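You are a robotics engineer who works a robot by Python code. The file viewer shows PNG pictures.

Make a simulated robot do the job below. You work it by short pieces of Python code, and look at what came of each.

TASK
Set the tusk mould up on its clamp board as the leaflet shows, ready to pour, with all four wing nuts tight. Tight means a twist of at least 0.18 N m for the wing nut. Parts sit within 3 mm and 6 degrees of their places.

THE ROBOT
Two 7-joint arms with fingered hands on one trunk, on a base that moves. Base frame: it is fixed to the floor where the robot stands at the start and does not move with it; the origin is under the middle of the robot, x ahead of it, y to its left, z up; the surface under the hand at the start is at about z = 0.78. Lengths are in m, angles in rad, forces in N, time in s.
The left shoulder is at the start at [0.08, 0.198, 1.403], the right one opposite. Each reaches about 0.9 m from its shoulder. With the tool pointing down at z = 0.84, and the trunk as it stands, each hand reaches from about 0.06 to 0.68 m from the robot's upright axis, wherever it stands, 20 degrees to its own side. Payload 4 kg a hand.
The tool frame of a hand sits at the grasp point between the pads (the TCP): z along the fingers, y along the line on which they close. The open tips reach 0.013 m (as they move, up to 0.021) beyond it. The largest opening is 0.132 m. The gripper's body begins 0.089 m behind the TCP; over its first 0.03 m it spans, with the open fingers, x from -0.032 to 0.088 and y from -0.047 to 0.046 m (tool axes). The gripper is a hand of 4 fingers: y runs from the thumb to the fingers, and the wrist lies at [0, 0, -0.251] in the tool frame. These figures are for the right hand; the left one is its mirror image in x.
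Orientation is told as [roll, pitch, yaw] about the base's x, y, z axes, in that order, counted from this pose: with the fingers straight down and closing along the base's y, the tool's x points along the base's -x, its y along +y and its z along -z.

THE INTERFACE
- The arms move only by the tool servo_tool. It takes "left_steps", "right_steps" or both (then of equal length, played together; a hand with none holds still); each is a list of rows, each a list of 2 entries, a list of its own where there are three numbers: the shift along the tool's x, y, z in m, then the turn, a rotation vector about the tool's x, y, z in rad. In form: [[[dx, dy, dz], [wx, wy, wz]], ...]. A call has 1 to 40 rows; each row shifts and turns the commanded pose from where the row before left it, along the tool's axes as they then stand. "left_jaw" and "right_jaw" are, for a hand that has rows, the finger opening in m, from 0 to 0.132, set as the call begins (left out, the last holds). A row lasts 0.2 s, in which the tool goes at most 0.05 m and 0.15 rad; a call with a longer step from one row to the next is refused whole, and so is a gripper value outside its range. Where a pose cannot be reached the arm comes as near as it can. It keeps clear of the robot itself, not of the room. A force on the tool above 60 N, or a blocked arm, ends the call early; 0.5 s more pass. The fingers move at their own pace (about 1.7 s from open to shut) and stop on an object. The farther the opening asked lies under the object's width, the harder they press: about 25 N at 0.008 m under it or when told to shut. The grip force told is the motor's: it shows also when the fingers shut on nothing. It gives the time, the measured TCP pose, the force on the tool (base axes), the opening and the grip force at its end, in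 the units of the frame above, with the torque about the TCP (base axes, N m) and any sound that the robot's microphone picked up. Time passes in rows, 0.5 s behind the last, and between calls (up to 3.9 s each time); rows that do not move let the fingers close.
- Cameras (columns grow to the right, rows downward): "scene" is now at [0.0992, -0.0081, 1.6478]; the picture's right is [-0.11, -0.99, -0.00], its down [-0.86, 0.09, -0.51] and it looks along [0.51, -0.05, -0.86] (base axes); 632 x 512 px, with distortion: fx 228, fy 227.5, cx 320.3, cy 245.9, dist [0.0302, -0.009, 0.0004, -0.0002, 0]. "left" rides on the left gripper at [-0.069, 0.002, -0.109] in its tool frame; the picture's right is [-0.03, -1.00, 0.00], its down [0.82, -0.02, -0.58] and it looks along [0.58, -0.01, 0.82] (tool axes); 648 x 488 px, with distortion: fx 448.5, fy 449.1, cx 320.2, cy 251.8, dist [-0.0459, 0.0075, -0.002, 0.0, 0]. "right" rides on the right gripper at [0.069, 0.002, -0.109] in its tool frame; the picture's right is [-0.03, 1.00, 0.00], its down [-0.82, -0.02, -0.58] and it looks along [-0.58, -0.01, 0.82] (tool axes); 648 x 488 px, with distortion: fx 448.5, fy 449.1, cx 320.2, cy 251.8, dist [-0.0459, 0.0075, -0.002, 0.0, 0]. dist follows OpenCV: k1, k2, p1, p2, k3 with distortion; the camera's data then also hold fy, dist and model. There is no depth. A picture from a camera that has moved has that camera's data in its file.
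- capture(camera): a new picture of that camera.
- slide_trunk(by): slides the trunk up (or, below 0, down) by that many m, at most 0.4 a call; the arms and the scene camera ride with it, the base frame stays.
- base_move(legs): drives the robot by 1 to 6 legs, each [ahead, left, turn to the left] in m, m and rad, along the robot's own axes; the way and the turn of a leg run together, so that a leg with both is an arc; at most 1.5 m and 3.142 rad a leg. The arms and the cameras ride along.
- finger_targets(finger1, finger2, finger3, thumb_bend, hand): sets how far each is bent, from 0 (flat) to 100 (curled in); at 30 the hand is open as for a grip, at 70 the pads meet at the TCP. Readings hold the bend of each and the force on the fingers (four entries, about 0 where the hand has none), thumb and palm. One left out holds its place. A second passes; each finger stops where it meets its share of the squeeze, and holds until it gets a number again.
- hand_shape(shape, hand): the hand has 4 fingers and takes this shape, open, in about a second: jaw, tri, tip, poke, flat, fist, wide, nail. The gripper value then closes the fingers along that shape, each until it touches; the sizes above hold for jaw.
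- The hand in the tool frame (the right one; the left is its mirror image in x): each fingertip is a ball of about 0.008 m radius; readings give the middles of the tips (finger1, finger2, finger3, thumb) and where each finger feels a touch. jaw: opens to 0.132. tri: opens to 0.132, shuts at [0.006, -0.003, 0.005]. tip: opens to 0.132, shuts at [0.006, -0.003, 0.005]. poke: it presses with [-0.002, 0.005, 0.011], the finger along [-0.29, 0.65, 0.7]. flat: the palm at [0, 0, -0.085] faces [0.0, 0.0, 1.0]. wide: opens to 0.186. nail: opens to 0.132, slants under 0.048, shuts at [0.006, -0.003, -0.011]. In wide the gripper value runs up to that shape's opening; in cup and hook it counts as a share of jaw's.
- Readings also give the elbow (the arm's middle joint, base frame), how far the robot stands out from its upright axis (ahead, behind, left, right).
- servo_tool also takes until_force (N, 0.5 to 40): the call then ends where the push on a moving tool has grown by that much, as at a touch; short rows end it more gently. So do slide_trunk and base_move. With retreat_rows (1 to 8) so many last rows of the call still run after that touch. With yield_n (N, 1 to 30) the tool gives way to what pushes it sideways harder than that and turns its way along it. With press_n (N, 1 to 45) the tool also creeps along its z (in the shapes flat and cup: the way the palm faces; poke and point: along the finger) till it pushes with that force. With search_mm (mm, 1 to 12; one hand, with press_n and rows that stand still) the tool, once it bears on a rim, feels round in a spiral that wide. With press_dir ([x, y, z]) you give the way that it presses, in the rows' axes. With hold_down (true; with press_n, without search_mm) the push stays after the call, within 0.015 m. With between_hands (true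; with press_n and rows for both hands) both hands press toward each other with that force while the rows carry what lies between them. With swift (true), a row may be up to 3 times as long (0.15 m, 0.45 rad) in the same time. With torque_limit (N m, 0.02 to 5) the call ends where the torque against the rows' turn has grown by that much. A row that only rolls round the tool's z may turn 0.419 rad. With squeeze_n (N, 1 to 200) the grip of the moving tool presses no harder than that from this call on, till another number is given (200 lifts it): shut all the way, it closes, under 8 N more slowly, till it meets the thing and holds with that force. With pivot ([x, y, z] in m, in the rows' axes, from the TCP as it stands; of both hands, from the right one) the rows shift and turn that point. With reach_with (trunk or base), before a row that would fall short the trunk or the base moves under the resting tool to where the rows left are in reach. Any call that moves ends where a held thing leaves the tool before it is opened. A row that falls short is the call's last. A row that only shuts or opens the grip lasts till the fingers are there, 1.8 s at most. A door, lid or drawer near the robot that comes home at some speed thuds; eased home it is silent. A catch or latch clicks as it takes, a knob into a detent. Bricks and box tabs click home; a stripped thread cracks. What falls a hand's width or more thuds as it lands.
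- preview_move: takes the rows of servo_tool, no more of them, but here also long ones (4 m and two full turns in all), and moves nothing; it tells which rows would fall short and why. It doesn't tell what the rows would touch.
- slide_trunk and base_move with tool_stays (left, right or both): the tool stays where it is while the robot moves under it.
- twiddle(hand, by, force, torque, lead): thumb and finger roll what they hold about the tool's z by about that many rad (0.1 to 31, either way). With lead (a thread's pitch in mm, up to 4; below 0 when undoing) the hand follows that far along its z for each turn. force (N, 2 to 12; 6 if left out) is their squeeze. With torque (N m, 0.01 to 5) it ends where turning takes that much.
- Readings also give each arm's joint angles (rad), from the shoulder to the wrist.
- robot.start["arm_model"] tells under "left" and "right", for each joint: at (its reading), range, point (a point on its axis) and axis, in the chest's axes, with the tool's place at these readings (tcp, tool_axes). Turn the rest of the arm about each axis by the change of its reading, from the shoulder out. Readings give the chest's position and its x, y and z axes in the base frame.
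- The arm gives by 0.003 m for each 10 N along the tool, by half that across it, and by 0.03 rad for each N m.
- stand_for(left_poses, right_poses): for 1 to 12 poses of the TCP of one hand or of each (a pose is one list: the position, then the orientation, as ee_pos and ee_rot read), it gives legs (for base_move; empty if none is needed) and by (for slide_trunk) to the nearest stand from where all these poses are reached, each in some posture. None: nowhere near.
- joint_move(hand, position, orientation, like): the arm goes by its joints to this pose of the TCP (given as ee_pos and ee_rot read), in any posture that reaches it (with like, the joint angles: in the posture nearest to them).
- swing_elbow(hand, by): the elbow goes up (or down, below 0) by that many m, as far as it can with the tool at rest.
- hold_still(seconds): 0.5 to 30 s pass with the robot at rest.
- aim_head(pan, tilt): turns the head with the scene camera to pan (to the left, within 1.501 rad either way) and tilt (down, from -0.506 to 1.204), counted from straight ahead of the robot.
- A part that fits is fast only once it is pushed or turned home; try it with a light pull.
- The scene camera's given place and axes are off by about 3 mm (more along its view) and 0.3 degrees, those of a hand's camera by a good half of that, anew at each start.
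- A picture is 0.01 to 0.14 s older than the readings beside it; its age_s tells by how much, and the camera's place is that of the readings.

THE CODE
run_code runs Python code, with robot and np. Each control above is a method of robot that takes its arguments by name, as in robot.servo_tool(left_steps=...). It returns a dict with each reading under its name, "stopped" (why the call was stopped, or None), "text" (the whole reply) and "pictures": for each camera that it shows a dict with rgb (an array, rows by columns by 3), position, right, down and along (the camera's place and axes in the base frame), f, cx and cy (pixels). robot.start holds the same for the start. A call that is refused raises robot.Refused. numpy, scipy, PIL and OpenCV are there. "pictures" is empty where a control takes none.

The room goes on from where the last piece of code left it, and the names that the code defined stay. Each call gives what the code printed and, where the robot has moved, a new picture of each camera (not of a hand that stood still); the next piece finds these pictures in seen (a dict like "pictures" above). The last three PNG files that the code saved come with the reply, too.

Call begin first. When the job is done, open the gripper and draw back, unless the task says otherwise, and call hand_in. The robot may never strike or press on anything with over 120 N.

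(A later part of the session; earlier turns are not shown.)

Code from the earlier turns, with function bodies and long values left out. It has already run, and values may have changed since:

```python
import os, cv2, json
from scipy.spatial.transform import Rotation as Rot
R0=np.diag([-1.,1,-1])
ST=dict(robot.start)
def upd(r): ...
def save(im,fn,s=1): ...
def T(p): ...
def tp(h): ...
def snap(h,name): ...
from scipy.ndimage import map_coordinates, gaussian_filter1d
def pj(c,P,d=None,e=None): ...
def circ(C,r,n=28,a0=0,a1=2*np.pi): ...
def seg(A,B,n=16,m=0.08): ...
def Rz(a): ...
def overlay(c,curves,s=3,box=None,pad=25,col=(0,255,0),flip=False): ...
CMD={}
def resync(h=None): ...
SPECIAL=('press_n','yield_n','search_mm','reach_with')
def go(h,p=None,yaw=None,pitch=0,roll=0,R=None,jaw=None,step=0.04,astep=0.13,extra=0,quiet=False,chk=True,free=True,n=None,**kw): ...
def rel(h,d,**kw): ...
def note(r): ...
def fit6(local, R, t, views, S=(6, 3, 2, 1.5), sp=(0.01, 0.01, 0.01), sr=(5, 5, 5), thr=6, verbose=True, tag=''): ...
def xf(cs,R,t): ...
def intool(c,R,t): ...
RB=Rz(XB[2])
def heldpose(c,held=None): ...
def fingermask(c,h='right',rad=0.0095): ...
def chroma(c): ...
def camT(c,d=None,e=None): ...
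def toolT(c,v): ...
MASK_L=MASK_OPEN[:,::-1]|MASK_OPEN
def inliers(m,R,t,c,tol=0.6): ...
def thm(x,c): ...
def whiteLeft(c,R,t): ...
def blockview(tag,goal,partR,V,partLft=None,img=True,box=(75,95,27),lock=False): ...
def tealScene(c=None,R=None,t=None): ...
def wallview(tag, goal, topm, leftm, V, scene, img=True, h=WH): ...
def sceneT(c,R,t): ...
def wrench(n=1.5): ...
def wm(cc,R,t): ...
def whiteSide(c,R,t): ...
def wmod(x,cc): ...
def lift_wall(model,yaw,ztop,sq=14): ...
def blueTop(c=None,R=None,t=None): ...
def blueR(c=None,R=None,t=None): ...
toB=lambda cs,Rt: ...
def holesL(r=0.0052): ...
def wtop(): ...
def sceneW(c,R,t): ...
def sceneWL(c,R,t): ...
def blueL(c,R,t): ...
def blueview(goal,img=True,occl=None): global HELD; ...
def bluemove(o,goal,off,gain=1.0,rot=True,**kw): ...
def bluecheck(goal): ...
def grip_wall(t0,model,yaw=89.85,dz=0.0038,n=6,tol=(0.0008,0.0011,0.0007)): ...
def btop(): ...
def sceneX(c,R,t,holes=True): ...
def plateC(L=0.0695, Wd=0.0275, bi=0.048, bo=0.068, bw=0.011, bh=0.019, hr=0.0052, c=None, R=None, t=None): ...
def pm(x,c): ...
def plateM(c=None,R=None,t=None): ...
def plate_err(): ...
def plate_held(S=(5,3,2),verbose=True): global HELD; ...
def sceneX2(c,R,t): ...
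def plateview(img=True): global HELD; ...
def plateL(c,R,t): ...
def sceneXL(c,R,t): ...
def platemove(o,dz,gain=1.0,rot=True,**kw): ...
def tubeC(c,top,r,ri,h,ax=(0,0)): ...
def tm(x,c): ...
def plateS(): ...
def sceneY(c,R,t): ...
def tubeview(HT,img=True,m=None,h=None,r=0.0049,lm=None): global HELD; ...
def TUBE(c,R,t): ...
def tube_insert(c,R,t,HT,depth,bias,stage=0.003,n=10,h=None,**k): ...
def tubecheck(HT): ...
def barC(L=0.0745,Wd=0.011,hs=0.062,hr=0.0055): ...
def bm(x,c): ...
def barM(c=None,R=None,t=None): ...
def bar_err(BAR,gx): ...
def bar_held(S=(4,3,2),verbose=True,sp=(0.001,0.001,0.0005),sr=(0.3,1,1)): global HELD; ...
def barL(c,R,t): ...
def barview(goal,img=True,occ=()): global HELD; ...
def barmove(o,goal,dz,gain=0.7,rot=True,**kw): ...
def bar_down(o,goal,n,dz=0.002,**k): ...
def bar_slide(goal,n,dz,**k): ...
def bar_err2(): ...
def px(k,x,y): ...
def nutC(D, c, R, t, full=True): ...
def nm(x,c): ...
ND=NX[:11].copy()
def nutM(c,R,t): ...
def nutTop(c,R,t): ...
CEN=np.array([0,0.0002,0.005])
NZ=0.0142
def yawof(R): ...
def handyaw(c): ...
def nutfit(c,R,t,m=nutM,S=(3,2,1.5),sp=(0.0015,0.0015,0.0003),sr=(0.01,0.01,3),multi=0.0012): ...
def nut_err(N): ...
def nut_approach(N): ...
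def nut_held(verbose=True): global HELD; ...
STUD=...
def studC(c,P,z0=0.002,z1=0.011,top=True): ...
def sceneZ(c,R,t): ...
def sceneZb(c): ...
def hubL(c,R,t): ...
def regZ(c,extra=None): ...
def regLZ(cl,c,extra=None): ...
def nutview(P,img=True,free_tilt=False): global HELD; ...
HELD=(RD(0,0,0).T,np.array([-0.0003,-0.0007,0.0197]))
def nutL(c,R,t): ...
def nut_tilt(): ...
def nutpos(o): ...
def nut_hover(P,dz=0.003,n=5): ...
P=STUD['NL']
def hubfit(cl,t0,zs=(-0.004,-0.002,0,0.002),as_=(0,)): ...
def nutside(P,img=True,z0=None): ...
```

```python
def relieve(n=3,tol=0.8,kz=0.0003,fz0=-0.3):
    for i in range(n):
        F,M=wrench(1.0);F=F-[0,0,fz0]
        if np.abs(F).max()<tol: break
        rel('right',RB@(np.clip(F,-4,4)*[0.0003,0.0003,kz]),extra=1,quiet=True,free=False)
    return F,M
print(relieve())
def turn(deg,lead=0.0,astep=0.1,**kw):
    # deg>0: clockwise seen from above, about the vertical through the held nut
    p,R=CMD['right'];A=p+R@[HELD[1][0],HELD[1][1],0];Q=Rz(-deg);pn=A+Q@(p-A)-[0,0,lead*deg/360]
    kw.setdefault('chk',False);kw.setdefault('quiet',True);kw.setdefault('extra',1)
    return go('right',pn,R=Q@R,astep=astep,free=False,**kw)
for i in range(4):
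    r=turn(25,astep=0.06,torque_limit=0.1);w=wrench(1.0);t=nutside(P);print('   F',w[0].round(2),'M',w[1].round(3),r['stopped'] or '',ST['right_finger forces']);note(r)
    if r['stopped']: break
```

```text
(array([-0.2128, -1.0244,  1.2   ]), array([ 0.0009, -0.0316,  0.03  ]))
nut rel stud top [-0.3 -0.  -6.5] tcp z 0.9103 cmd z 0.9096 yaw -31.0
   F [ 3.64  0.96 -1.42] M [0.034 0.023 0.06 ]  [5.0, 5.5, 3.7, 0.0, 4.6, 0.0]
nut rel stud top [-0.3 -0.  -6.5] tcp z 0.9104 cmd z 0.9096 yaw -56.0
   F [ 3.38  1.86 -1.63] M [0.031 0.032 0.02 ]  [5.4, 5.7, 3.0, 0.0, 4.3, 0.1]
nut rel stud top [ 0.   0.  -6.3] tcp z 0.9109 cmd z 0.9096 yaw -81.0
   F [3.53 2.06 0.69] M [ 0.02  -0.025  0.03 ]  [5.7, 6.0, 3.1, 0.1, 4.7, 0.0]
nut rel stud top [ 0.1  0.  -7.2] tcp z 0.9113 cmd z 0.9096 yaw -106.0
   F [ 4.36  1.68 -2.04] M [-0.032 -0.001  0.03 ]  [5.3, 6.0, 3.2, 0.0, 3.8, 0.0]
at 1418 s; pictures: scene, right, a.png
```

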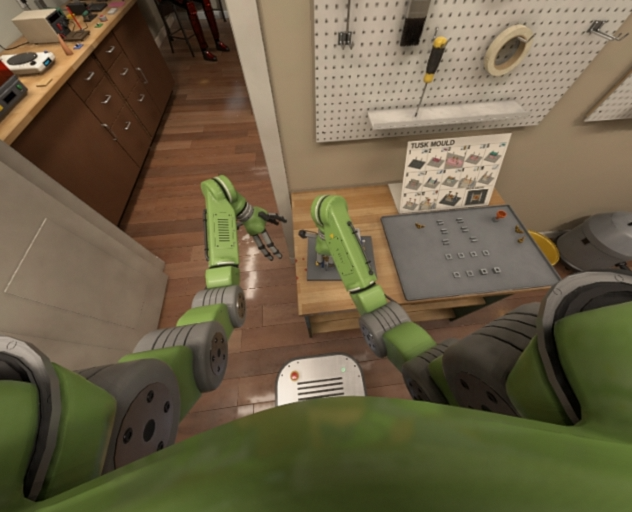

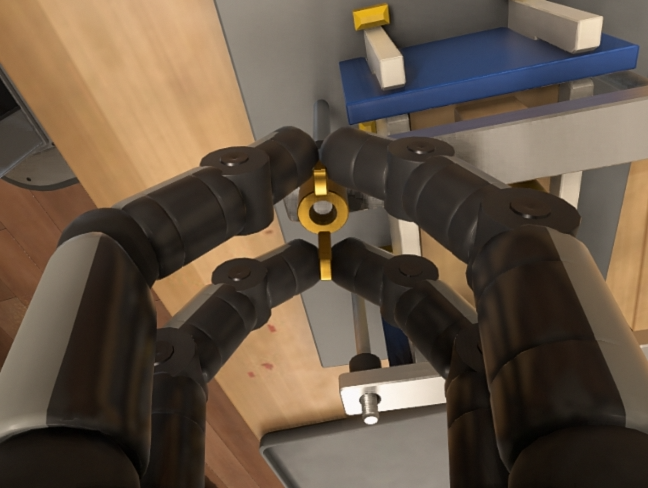

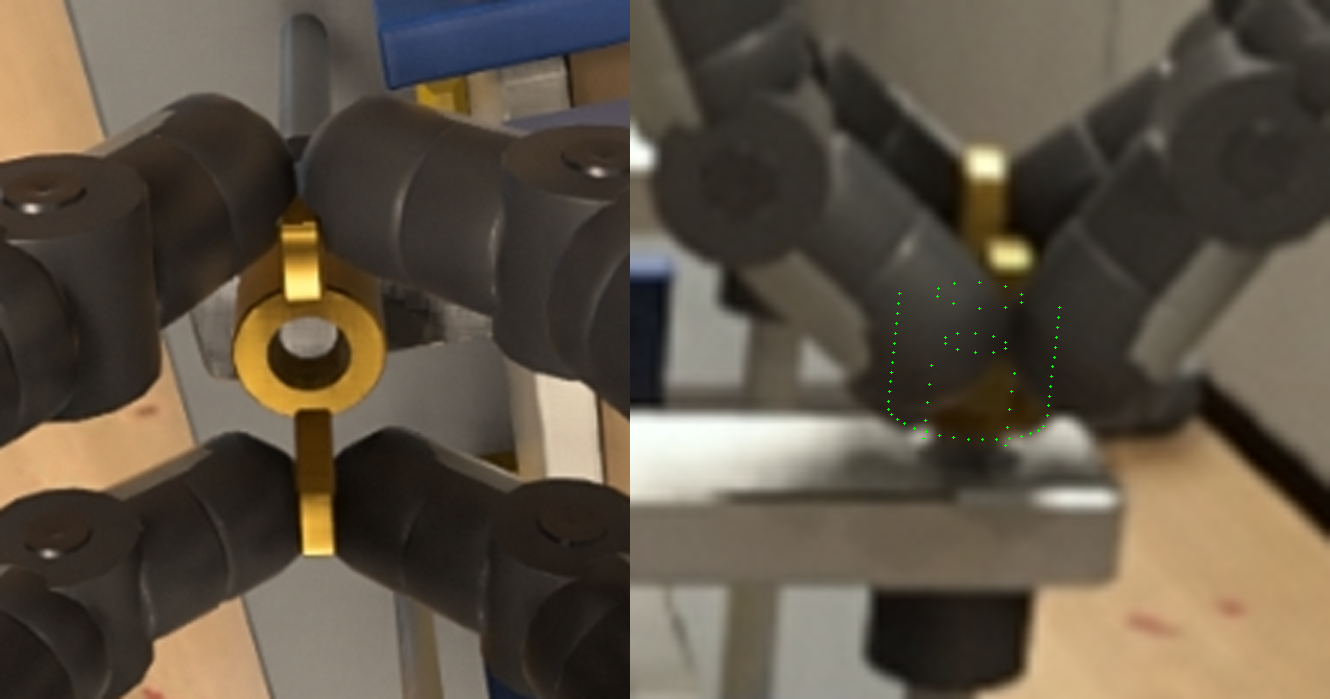

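```python
print(relieve(4));p0=CMD['right'][0].copy()
r=rel('right',[0,0,0.0015],step=0.0005,extra=1,quiet=True,free=False,until_force=4,chk=False);print(wrench(1.0));t=nutside(P)
go('right',p0,step=0.0005,extra=1,quiet=True,free=False);print(wrench(1.0))
def rollrows(deg): return [[[0,0,0],[0,0,float(np.radians(deg)/12)]]]*12
print(robot.preview_move(right_steps=rollrows(-300))['text'][:500]);print(ST["right joints allow a turn about the tool's z of"],ST['right_joint angles'])
```

```text
(array([ 1.0466, -0.3324, -0.7   ]), array([0.0282, 0.0103, 0.06  ]))
(array([-1.4942,  1.7976, -2.91  ]), array([0.0427, 0.0581, 0.03  ]))
nut rel stud top [ 0.3  0.  -6.9] tcp z 0.9111 cmd z 0.9104 yaw -106.0
(array([-1.0073,  1.1021,  1.13  ]), array([ 0.0538, -0.0017,  0.02  ]))
every row is in reach
right fingertips at the last pose, as now bent (base frame): [[0.701, 0.295, 0.905], [0.665, 0.294, 0.905], [0.665, 0.31, 0.905], [0.702, 0.31, 0.905]]
[0.349, -6.109] [-0.325, 0.005, 0.515, 1.463, 2.068, 2.611, 2.672]
at 1428 s; pictures: scene, a.png
```

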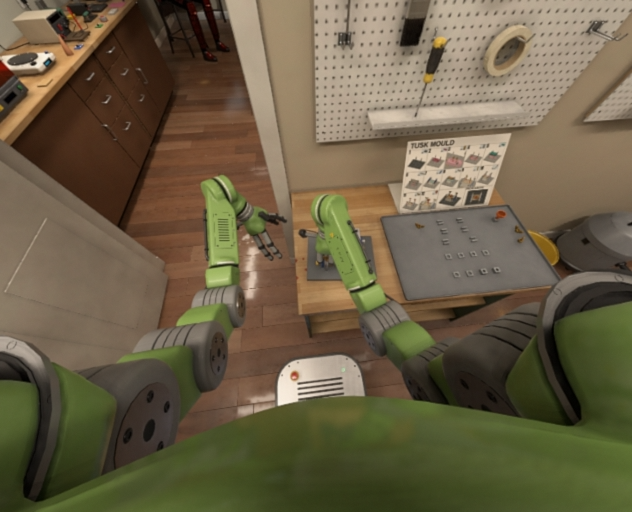

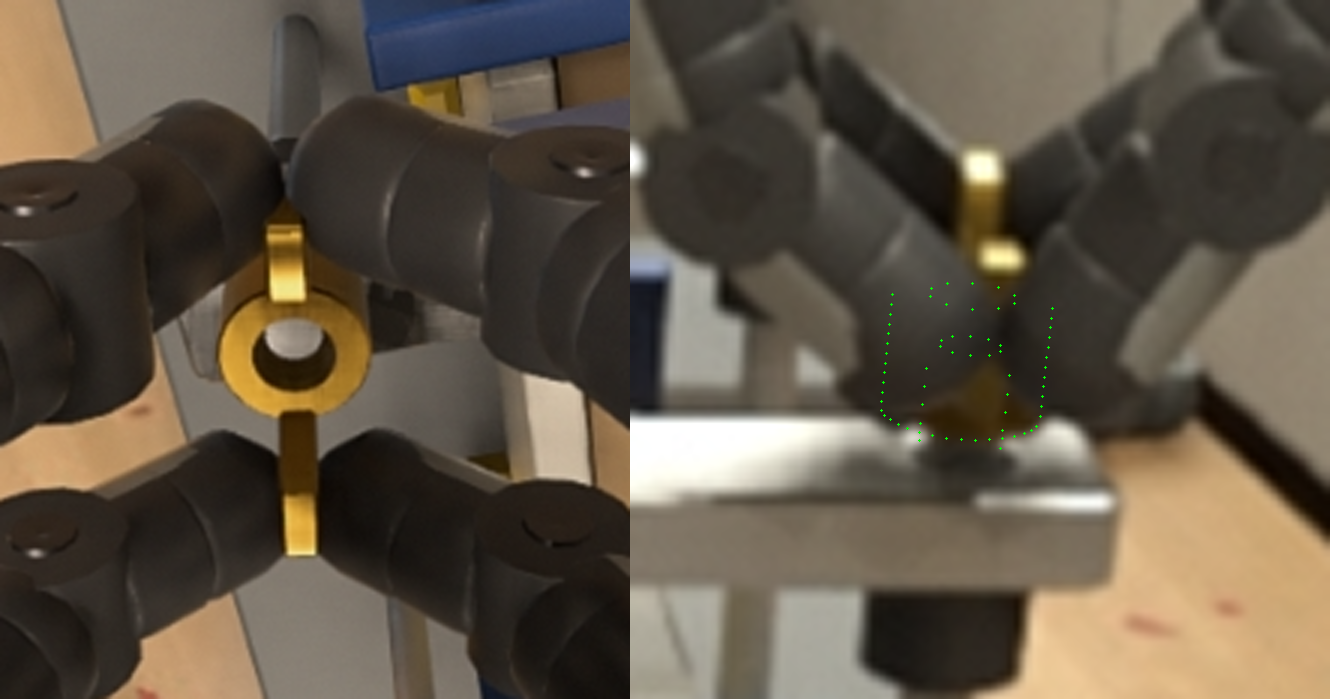

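```python
def back(deg):
    # fingers open, wrist back (anticlockwise) about the tool axis
    go('right',jaw=0.036,extra=3,quiet=True,free=False)
    p,R=CMD['right'];n=int(np.ceil(abs(deg)/20));rows=[[[0,0,0],[0,0,-float(np.radians(deg))/n]]]*n+[[[0,0,0],[0,0,0]]]*2
    r=upd(robot.servo_tool(right_steps=rows));note(r);assert not r['stopped'],r['stopped']
    CMD['right']=(p,R@Rot.from_rotvec([0,0,-np.radians(deg)]).as_matrix())
def nut_rel(zn,yaw_guess=None,verbose=True,S=(3,2,1.5)):
    # where the nut stands relative to the open hand; zn: height of its underside
    c=snap('right','n');c['mask']=fingermask(c,rad=0.0085);t0=toolT(c,[0,0,0.0197]);t0[2]=zn
    best=None
    for dy in ((0,-8,8) if yaw_guess is None else yaw_guess):
        R,t,s=nutfit(c,Rz(handyaw(c)+dy),t0,sp=(0.0015,0.0015,0.0003),sr=(0.01,0.01,4),S=S)
        if best is None or s>best[0]: best=(s,R,t)
    s,R,t=best;e=t+[0,0,NZ+0.0005]-toolT(c,CEN+[0.0003,-0.0005,0]*np.array([-1,1,1]));dy=(yawof(R)-handyaw(c)+90)%180-90
    if verbose: print('  err(nut axes)',(R.T@e*1000).round(1),'yaw',dy.round(1),'inl',s)
    return c,R,t,e,dy,s
def regrip(P,zn,sq=5):
    global HELD
    for i in range(5):
        c,R,t,e,dy,s=nut_rel(zn);en=R.T@e;assert s>=40
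        if abs(en[0])<0.0006 and abs(en[1])<0.0007 and abs(en[2])<0.0009 and abs(dy)<3: break
        go('right',CMD['right'][0]+e*0.6,R=Rz(dy)@CMD['right'][1],extra=2,quiet=True,free=False)
    save(overlay(c,xf(nutM(c,R,t),R,t),3,box=[220,100,430,310]),'b.png')
    go('right',jaw=0.0,extra=6,squeeze_n=sq,free=False,quiet=True);HELD=intool(c,R,t)
    F,M=relieve(2,tol=1.2);print('  gripped',ST['right_finger forces'],F.round(1),ST['right_grip_width'])
back(180);t=nutside(P);zn=t[2]
regrip(P,zn)
```

```text
nut rel stud top [-0.3 -0.  -6.7] tcp z 0.9102 cmd z 0.9089 yaw 74.0
  err(nut axes) [-0.7  2.2 -0.3] yaw -0.1 inl 67
  err(nut axes) [-1.2  2.2 -1. ] yaw 0.1 inl 64
  err(nut axes) [-1.6  1.2  0. ] yaw -0.2 inl 77
  err(nut axes) [ 0.2 -0.5  0.1] yaw -0.2 inl 74
  gripped [4.1, 4.3, 5.5, 0.1, 3.7, 0.0] [ 0.9 -0.3  0.3] 0.0013
at 1439 s; pictures: scene, right, a.png, b.png
```

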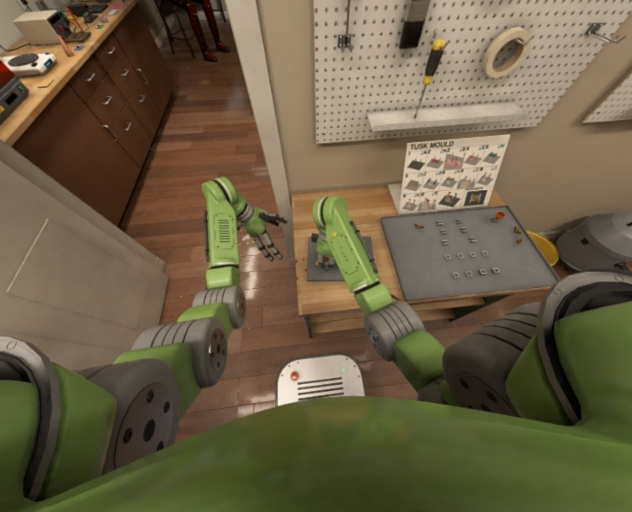

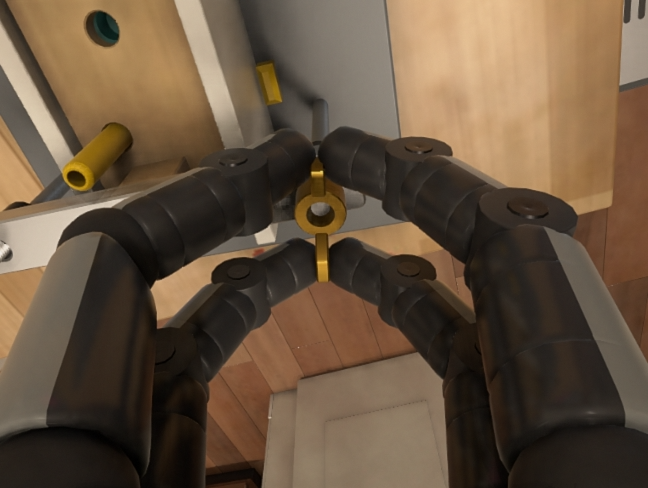

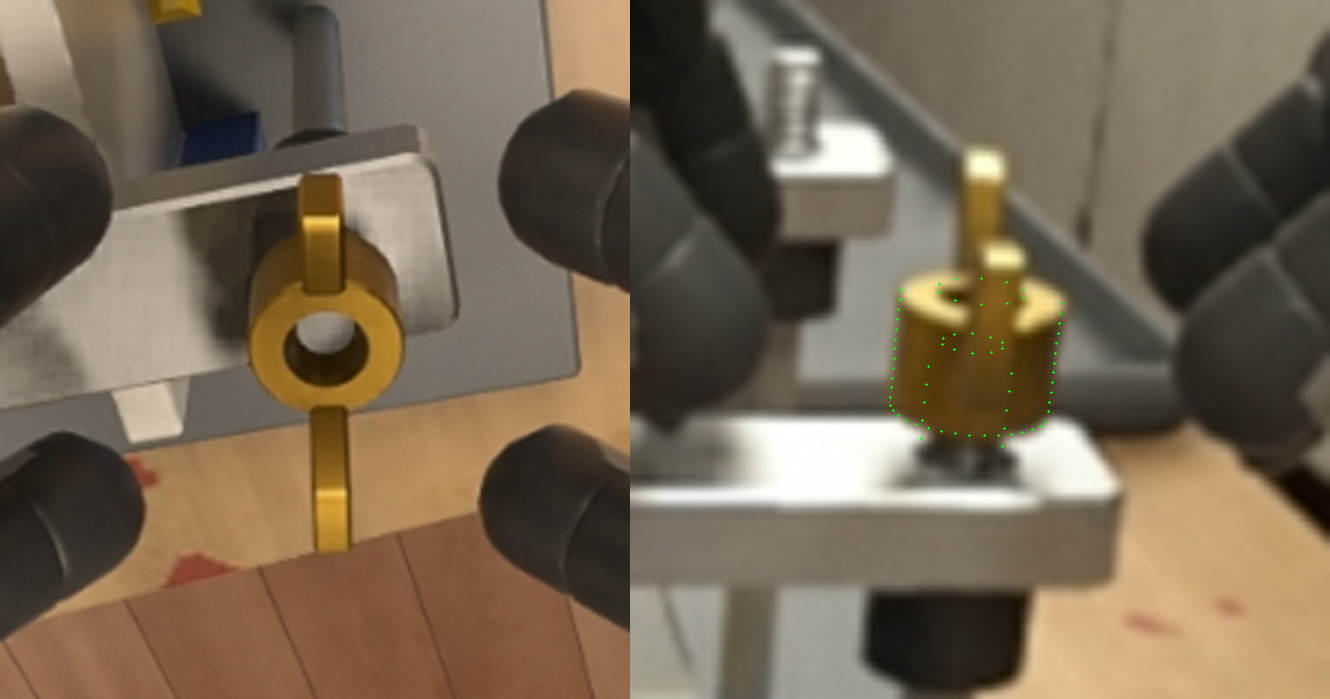

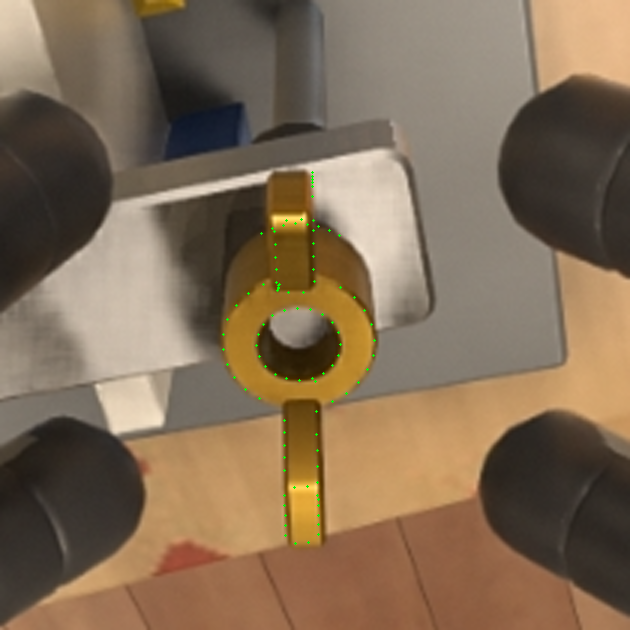

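```python
def nut_rel(zn,yaw_guess=None,verbose=False,S=(3,2,1.5)):
    c=snap('right','n');c['mask']=fingermask(c,rad=0.0085);t0=toolT(c,[0,0,0.0197]);t0[2]=zn
    best=None
    for dy in ((0,) if yaw_guess is None else yaw_guess):
        R,t,s=nutfit(c,Rz(handyaw(c)+dy),t0,sp=(0.0015,0.0015,0.0002),sr=(0.01,0.01,4),S=S)
        if best is None or s>best[0]: best=(s,R,t)
    s,R,t=best;e=t+[0,0,NZ+0.0005]-toolT(c,CEN+[0.0003,-0.0005,0]);dy=(yawof(R)-handyaw(c)+90)%180-90
    if verbose: print('  err(nut axes)',(R.T@e*1000).round(1),'yaw',dy.round(1),'inl',s)
    return c,R,t,e,dy,s
def regrip(P,zn,sq=5,guess=(0,-8,8)):
    global HELD
    for i in range(6):
        c,R,t,e,dy,s=nut_rel(zn,guess if i==0 else None);en=R.T@e;assert s>=40,s
        if abs(en[0])<0.0006 and abs(en[1])<0.0008 and abs(en[2])<0.001 and abs(dy)<3 or i==5: break
        go('right',CMD['right'][0]+e*0.6,R=Rz(dy)@CMD['right'][1],extra=2,quiet=True,free=False)
    save(overlay(c,xf(nutM(c,R,t),R,t),3,box=[220,100,430,310]),'b.png')
    go('right',jaw=0.0,extra=6,squeeze_n=sq,free=False,quiet=True);HELD=intool(c,R,t)
    F,M=relieve(2,tol=1.5);print('  grip: tries',i,'err',(en*1000).round(1),'dy',dy.round(1),ST['right_finger forces'][:3],ST['right_finger forces'][4],'F',F.round(1),'w',ST['right_grip_width'])
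PITCH=0.00125
def stroke(deg=180,parts=(40,70,70),astep=0.1,lim=0.12):
    done=0
    for d in parts:
        y0=yawof(CMD['right'][1]@R0.T);r=turn(d,lead=PITCH,astep=astep,torque_limit=lim);note(r);done+=(y0-yawof(CMD['right'][1]@R0.T)+20)%360-20
        F,M=wrench(0.6)
        print('  turned %.0f'%done,'F',F.round(1),'Mz',M[2].round(3),(r['stopped'] or '')[:60])
        if r['stopped']: return done,True
        if np.abs(F-[0,0,-0.3]).max()>2: rel('right',RB@(np.clip(F-[0,0,-0.3],-4,4)*0.00025),extra=1,quiet=True,free=False)
    return done,False
for k in range(3):
    d,stop=stroke()
    if stop: break
    back(d);t=nutside(P,z0=zn-PITCH/2);zn=t[2];regrip(P,zn)
```

```text
turned 40 F [ 0.1 -1.6 -0. ] Mz -0.02 
  turned 110 F [-0.3 -0.8 -0.2] Mz 0.06 
  turned 180 F [0.6 1.9 0. ] Mz -0.01 
nut rel stud top [-0.3 -0.  -7.1] tcp z 0.9088 cmd z 0.9075 yaw 74.0
  grip: tries 2 err [-0.1  0.6  0.8] dy 0.2 [4.4, 5.5, 5.6] 5.3 F [ 1.7 -1.1  0.2] w 0.0003
  turned 40 F [ 0.4 -1.8  1.3] Mz 0.03 
  turned 110 F [-5.4  0.8 -0.2] Mz 0.07 
  turned 180 F [-2.8  4.   0.2] Mz 0.04 
nut rel stud top [-0.3 -0.  -8.5] tcp z 0.9097 cmd z 0.9066 yaw 74.0
  grip: tries 3 err [ 0.1  0.4 -0.4] dy 0.2 [4.0, 4.8, 4.8] 5.2 F [ 1.4 -0.3  0.4] w 0.0
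  turned 40 F [ 0.6  0.9 -0.2] Mz 0.0 
  turned 110 F [ 0.1 -3.8  0.3] Mz 0.03 
  turned 180 F [-0.3  1.4 -0. ] Mz 0.0 
nut rel stud top [-0.3 -0.  -9.4] tcp z 0.9075 cmd z 0.9044 yaw 73.0
  grip: tries 2 err [0.2 0.3 0.1] dy 0.0 [4.3, 5.8, 5.0] 5.2 F [ 0.6 -0.1  0.3] w 0.0
at 1501 s; pictures: scene, right, a.png, b.png
```

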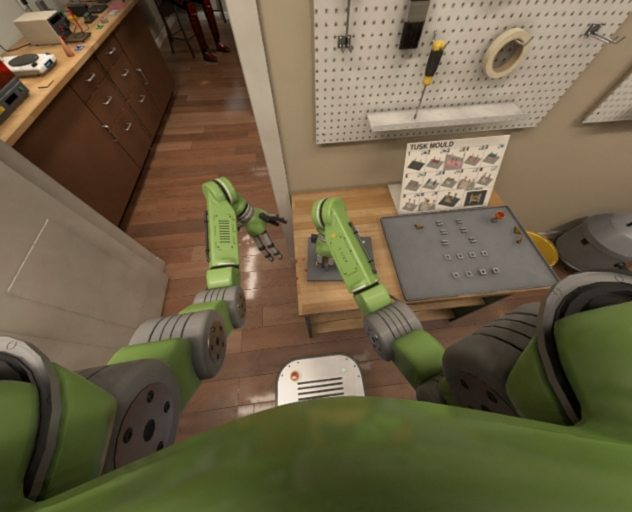

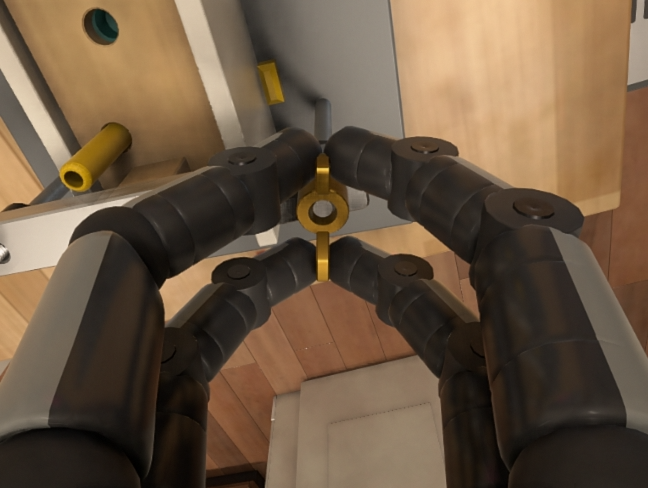

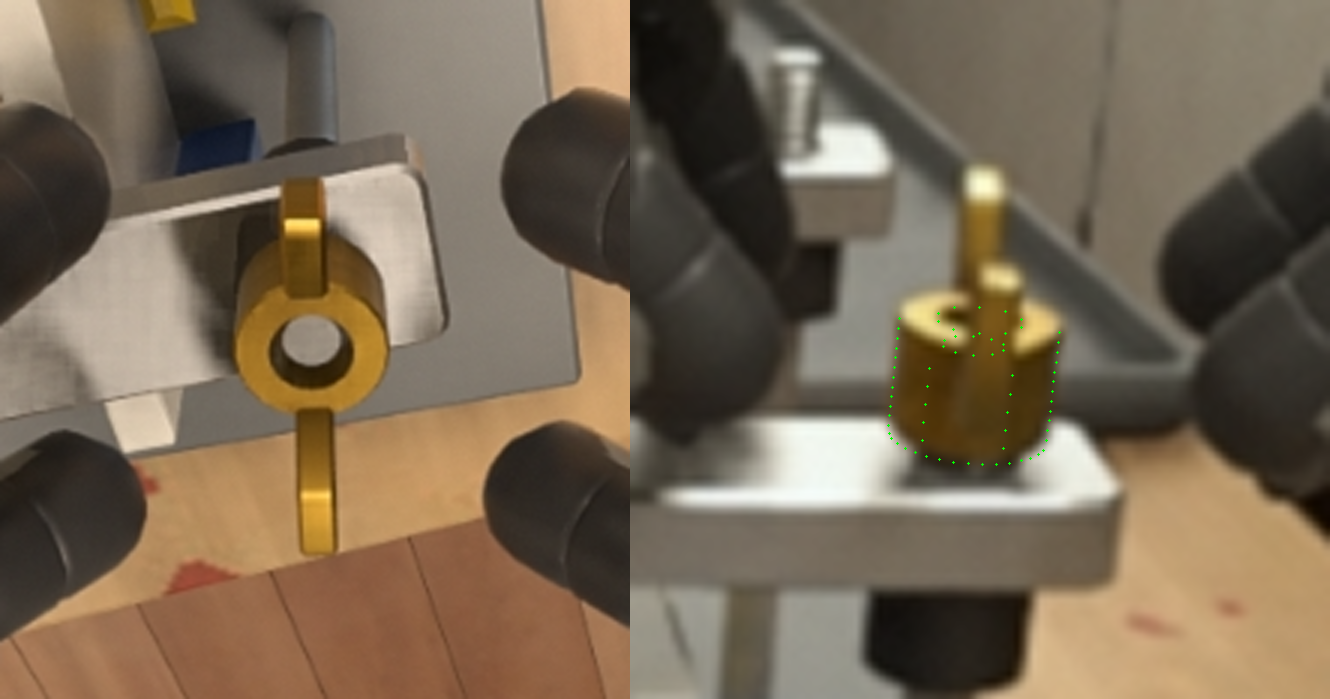

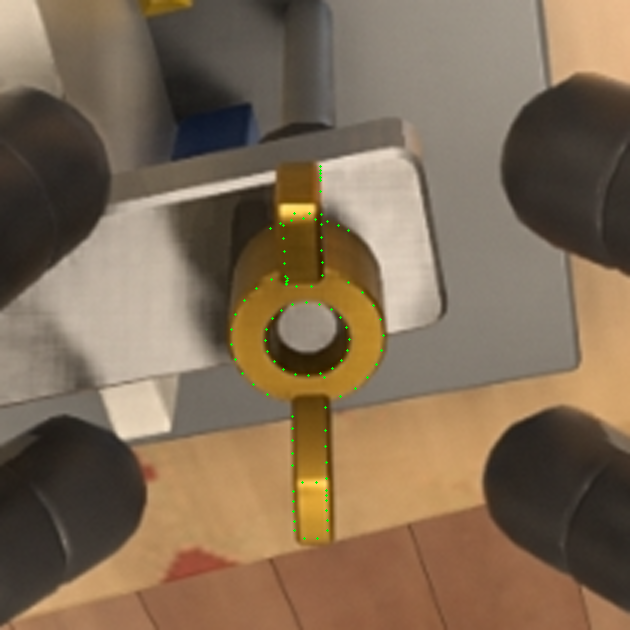

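```python
print(P,zn,PITCH)
tp('right') if 'tp' in globals() else None
```

```text
[0.5912 0.453  0.896 ] 0.886567503677029 0.00125
at 1501 s; pictures: none, as the robot has not moved
```

```python
for k in range(2):
    d,stop=stroke(astep=0.08)
    if stop: break
    back(d); t=nutside(P,z0=zn-PITCH/2); zn=t[2]; regrip(P,zn)
```

```text
turned 40 F [ 3.8 -0.1 -0.3] Mz 0.03 
  turned 110 F [-0.  -1.4 -0.2] Mz 0.04 
  turned 180 F [-0.7 -1.7 -0.3] Mz -0.01 
nut rel stud top [ -0.4  -0.  -10. ] tcp z 0.906 cmd z 0.903 yaw 74.0
  grip: tries 1 err [ 0.3 -0.1 -0.9] dy 0.2 [5.3, 4.9, 5.0] 3.6 F [-1.8 -1.4  0.4] w 0.0004
  turned 40 F [ 0.2  1.3 -1.8] Mz -0.01 
  turned 110 F [-0.4  0.3  0. ] Mz 0.03 
  turned 180 F [-0.2  1.8 -2.6] Mz -0.01 
nut rel stud top [ -0.3  -0.  -10.4] tcp z 0.9058 cmd z 0.9026 yaw 72.0
  grip: tries 1 err [-0.  -0.1  0.6] dy 0.5 [5.2, 4.7, 4.4] 6.2 F [ 0.5 -0.   0.4] w 0.0
at 1544 s; pictures: scene, a.png, b.png
```

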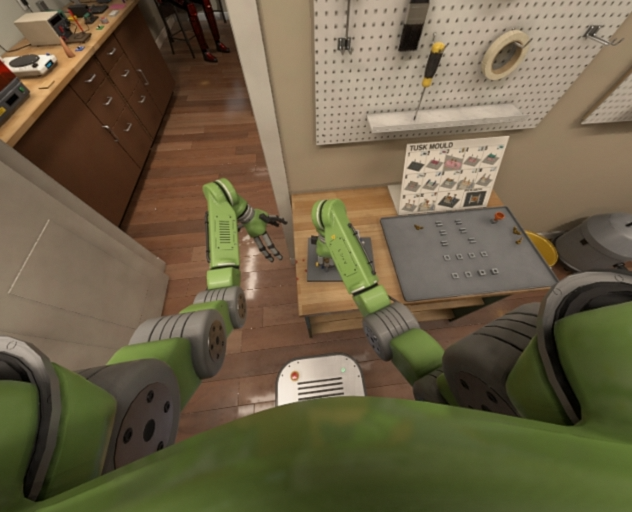

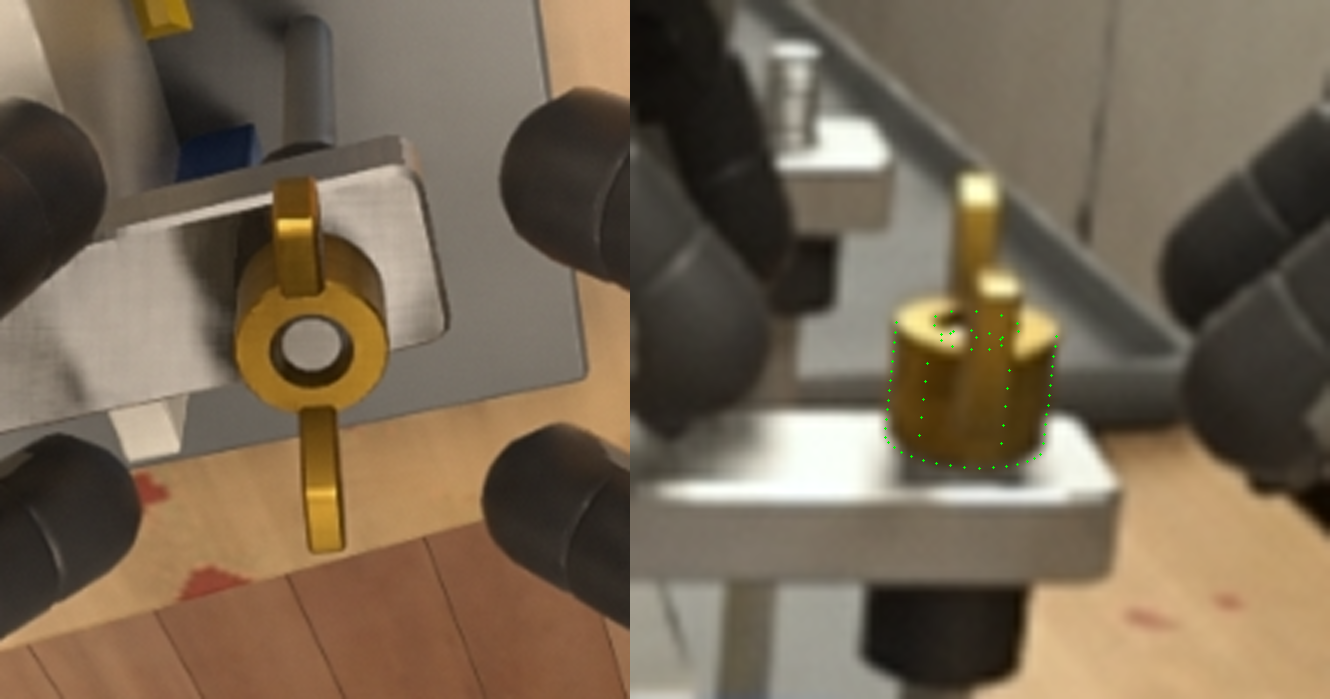

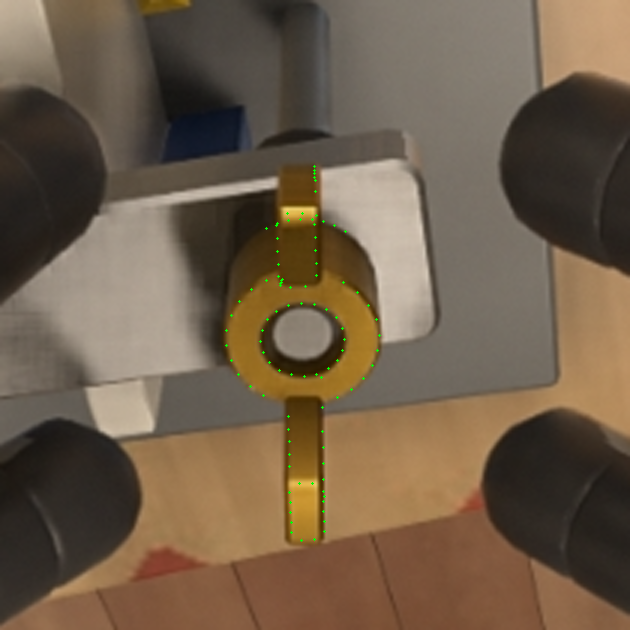

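```python
for k in range(2):
    d,stop=stroke(astep=0.07)
    if stop: break
    back(d); t=nutside(P,z0=zn-PITCH/2); zn=t[2]; regrip(P,zn)
```

```text
turned 40 F [ 0.2 -3.  -0.5] Mz 0.03 
  turned 110 F [ 0.4  0.8 -0.2] Mz 0.02 
  turned 180 F [ 2.6 -1.5 -0.3] Mz 0.04 
nut rel stud top [ -0.3  -0.  -10.9] tcp z 0.9065 cmd z 0.9014 yaw 76.0
  grip: tries 4 err [-0.3 -0.7  0.8] dy -0.0 [4.8, 4.6, 5.5] 4.5 F [0.6 0.  0.4] w 0.0002
  turned 40 F [ 0.3 -1.9  0.1] Mz 0.01 
  turned 110 F [-0.9 -1.1  0.2] Mz -0.01 
  turned 180 F [-0.6 -2.  -0.6] Mz 0.02 
nut rel stud top [ -0.3  -0.  -11.4] tcp z 0.9062 cmd z 0.8995 yaw 77.0
  grip: tries 1 err [0.5 0.8 0.2] dy -0.4 [4.2, 5.1, 3.7] 4.5 F [-1.8  0.2  0.2] w 0.0
at 1592 s; pictures: scene, a.png, b.png
```

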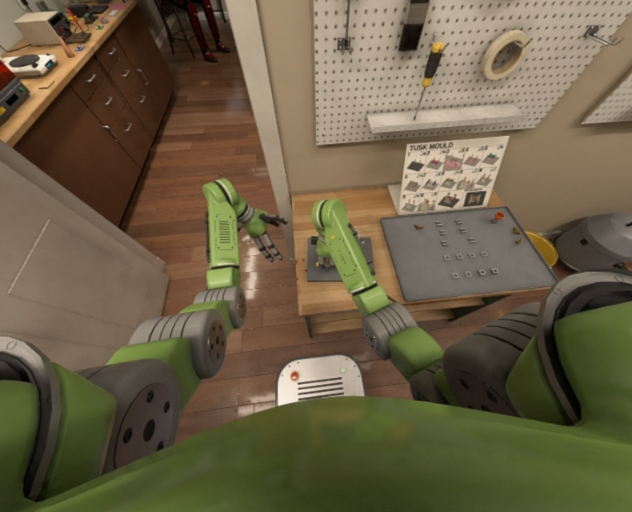

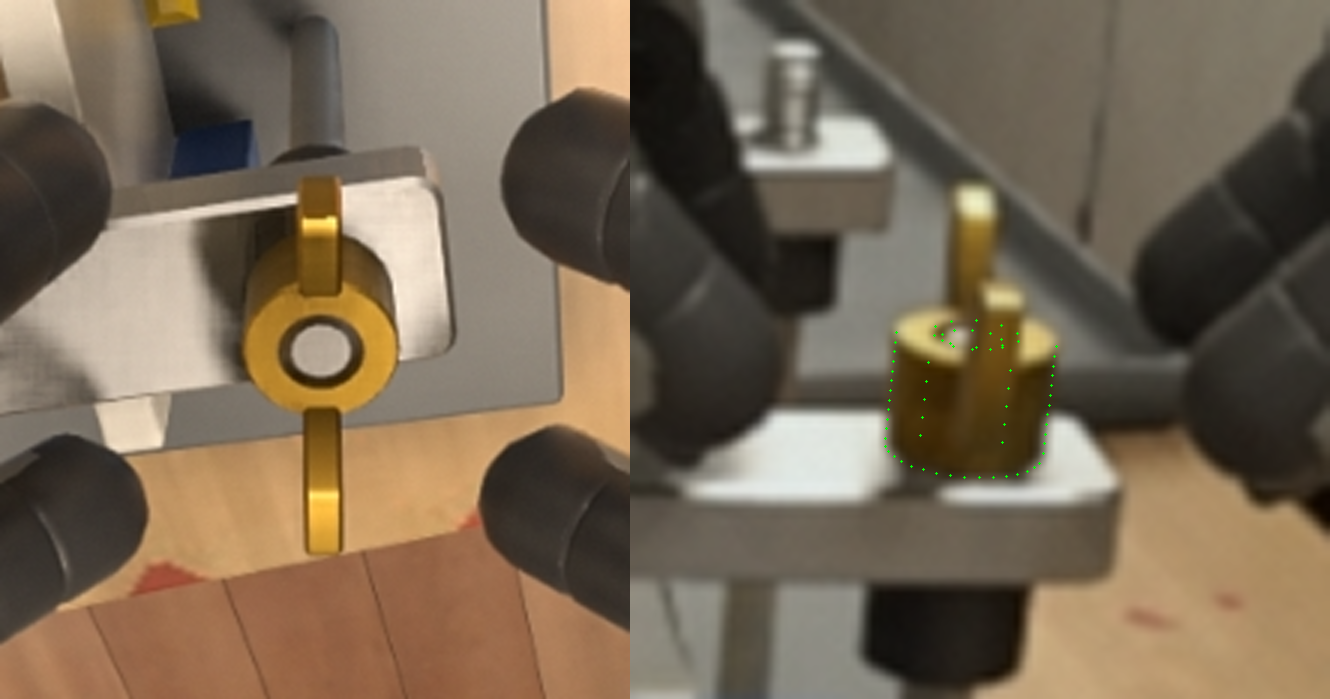

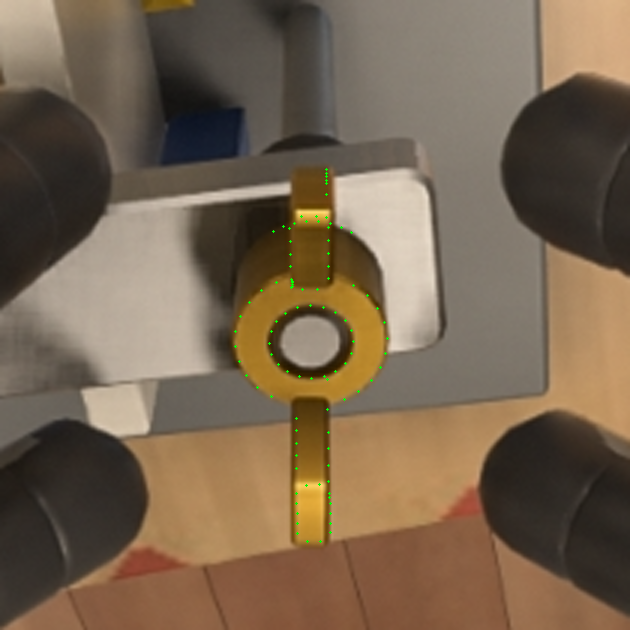

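```python
print(SPECIAL, NZ, CEN)
print(CMD['right'][0], T(ST['right_ee_pos']))
PITCH=0.001
d,stop=stroke(parts=(45,45,45,45),astep=0.05)
print(CMD['right'][0], T(ST['right_ee_pos']))
if not stop:
    back(d); t=nutside(P,z0=zn-PITCH/2); zn=t[2]; regrip(P,zn)
print(CMD['right'][0], T(ST['right_ee_pos']))
```

```text
('press_n', 'yield_n', 'search_mm', 'reach_with') 0.0142 [0.     0.0002 0.005 ]
[0.5889 0.4489 0.8995] [0.5906 0.451  0.9052]
  turned 45 F [ 0.7  2.3 -0.1] Mz 0.02 
  turned 90 F [ 0.3  3.  -0.1] Mz 0.03 
  turned 132 F [ 1.3 -1.6  0.1] Mz 0.07 stopped in row 17 (right hand): the torque grew by the amoun
[0.5901 0.453  0.9027] [0.5901 0.453  0.9028]
[0.5901 0.453  0.9027] [0.5901 0.453  0.9028]
at 1608 s; pictures: scene, right
```

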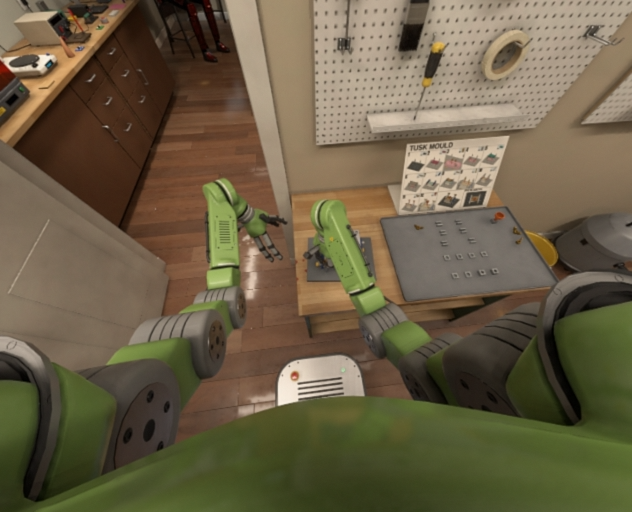

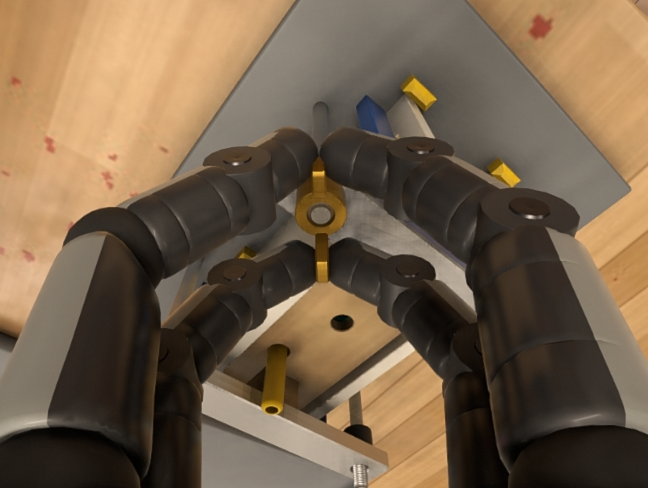

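```python
t=nutside(P,z0=zn-PITCH/2)
print(wrench(2))
def probe(n=4,deg=4,stopM=0.12,hold=1.5):
    for i in range(n):
        turn(deg,astep=0.03);F,M=wrench(hold)
        print('yaw %.1f'%tp('right')[1][2],'F',F.round(1),'M',M.round(3),ST['right_finger forces'],ST['right_grip_width'])
        if abs(M[2])>stopM: break
    return F,M
probe()
```

```text
nut rel stud top [ -0.1  -0.  -11.7] tcp z 0.9028 cmd z 0.9027 yaw -55.0
(array([ 0.7766, -1.4627, -0.07  ]), array([-0.0009,  0.0316,  0.11  ]))
yaw -59.1 F [ 2.2 -1.2 -0. ] M [-0.019 -0.007  0.13 ] [3.2, 6.6, 2.2, 0.0, 6.6, 0.1] 0.0008
at 1612 s; pictures: scene, right, a.png
```

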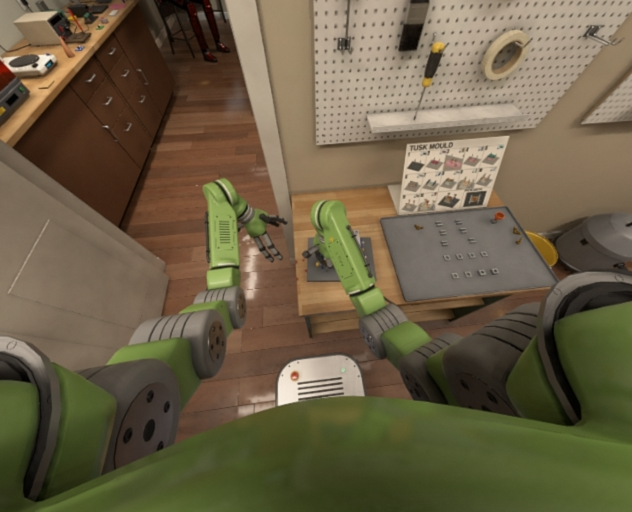

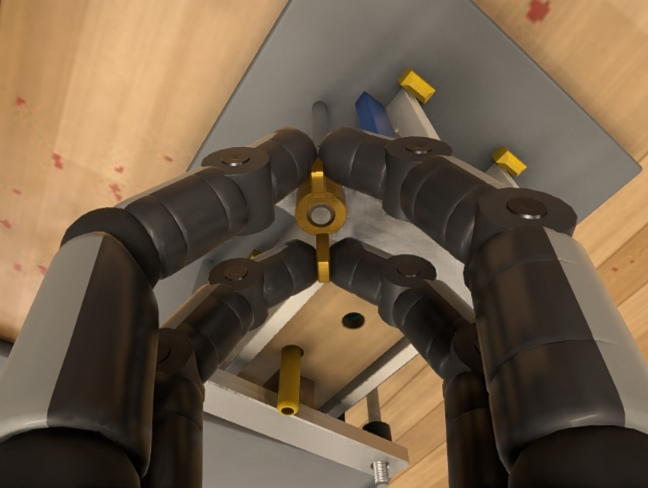

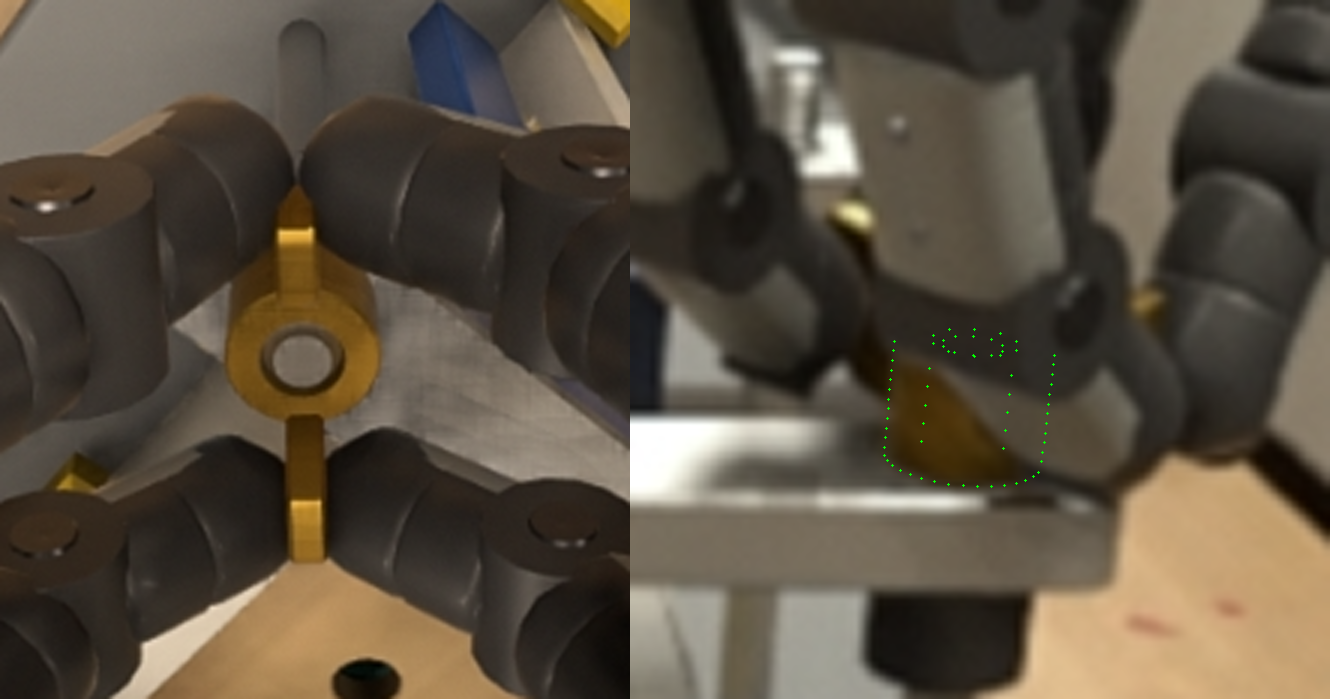

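```python
turn(-3,astep=0.03)
go('right',jaw=0.036,extra=4,quiet=True,free=False)
t=nutside(P,z0=0.8842)
c,R,t,e,dy,s=nut_rel(t[2],(0,-8,8),True); NUTYAW={'NL':yawof(R)}; print(NUTYAW)
resync('right');rel('right',[0,0,0.05],step=0.015,quiet=True,extra=1)
go('right',[0.62,0.40,0.97],yaw=0,quiet=True,extra=2)
cl=snap('left','L1');save(cl['rgb'][::-1,::-1].copy(),'b.png')
```

```text
nut rel stud top [ 1.9  0.2 -9.8] tcp z 0.9032 cmd z 0.9027 yaw -57.0
  err(nut axes) [ 0.4 -0.4  1.3] yaw 0.7 inl 68
{'NL': np.float64(-55.825972739411455)}
at 1619 s; pictures: scene, right, a.png, b.png
```

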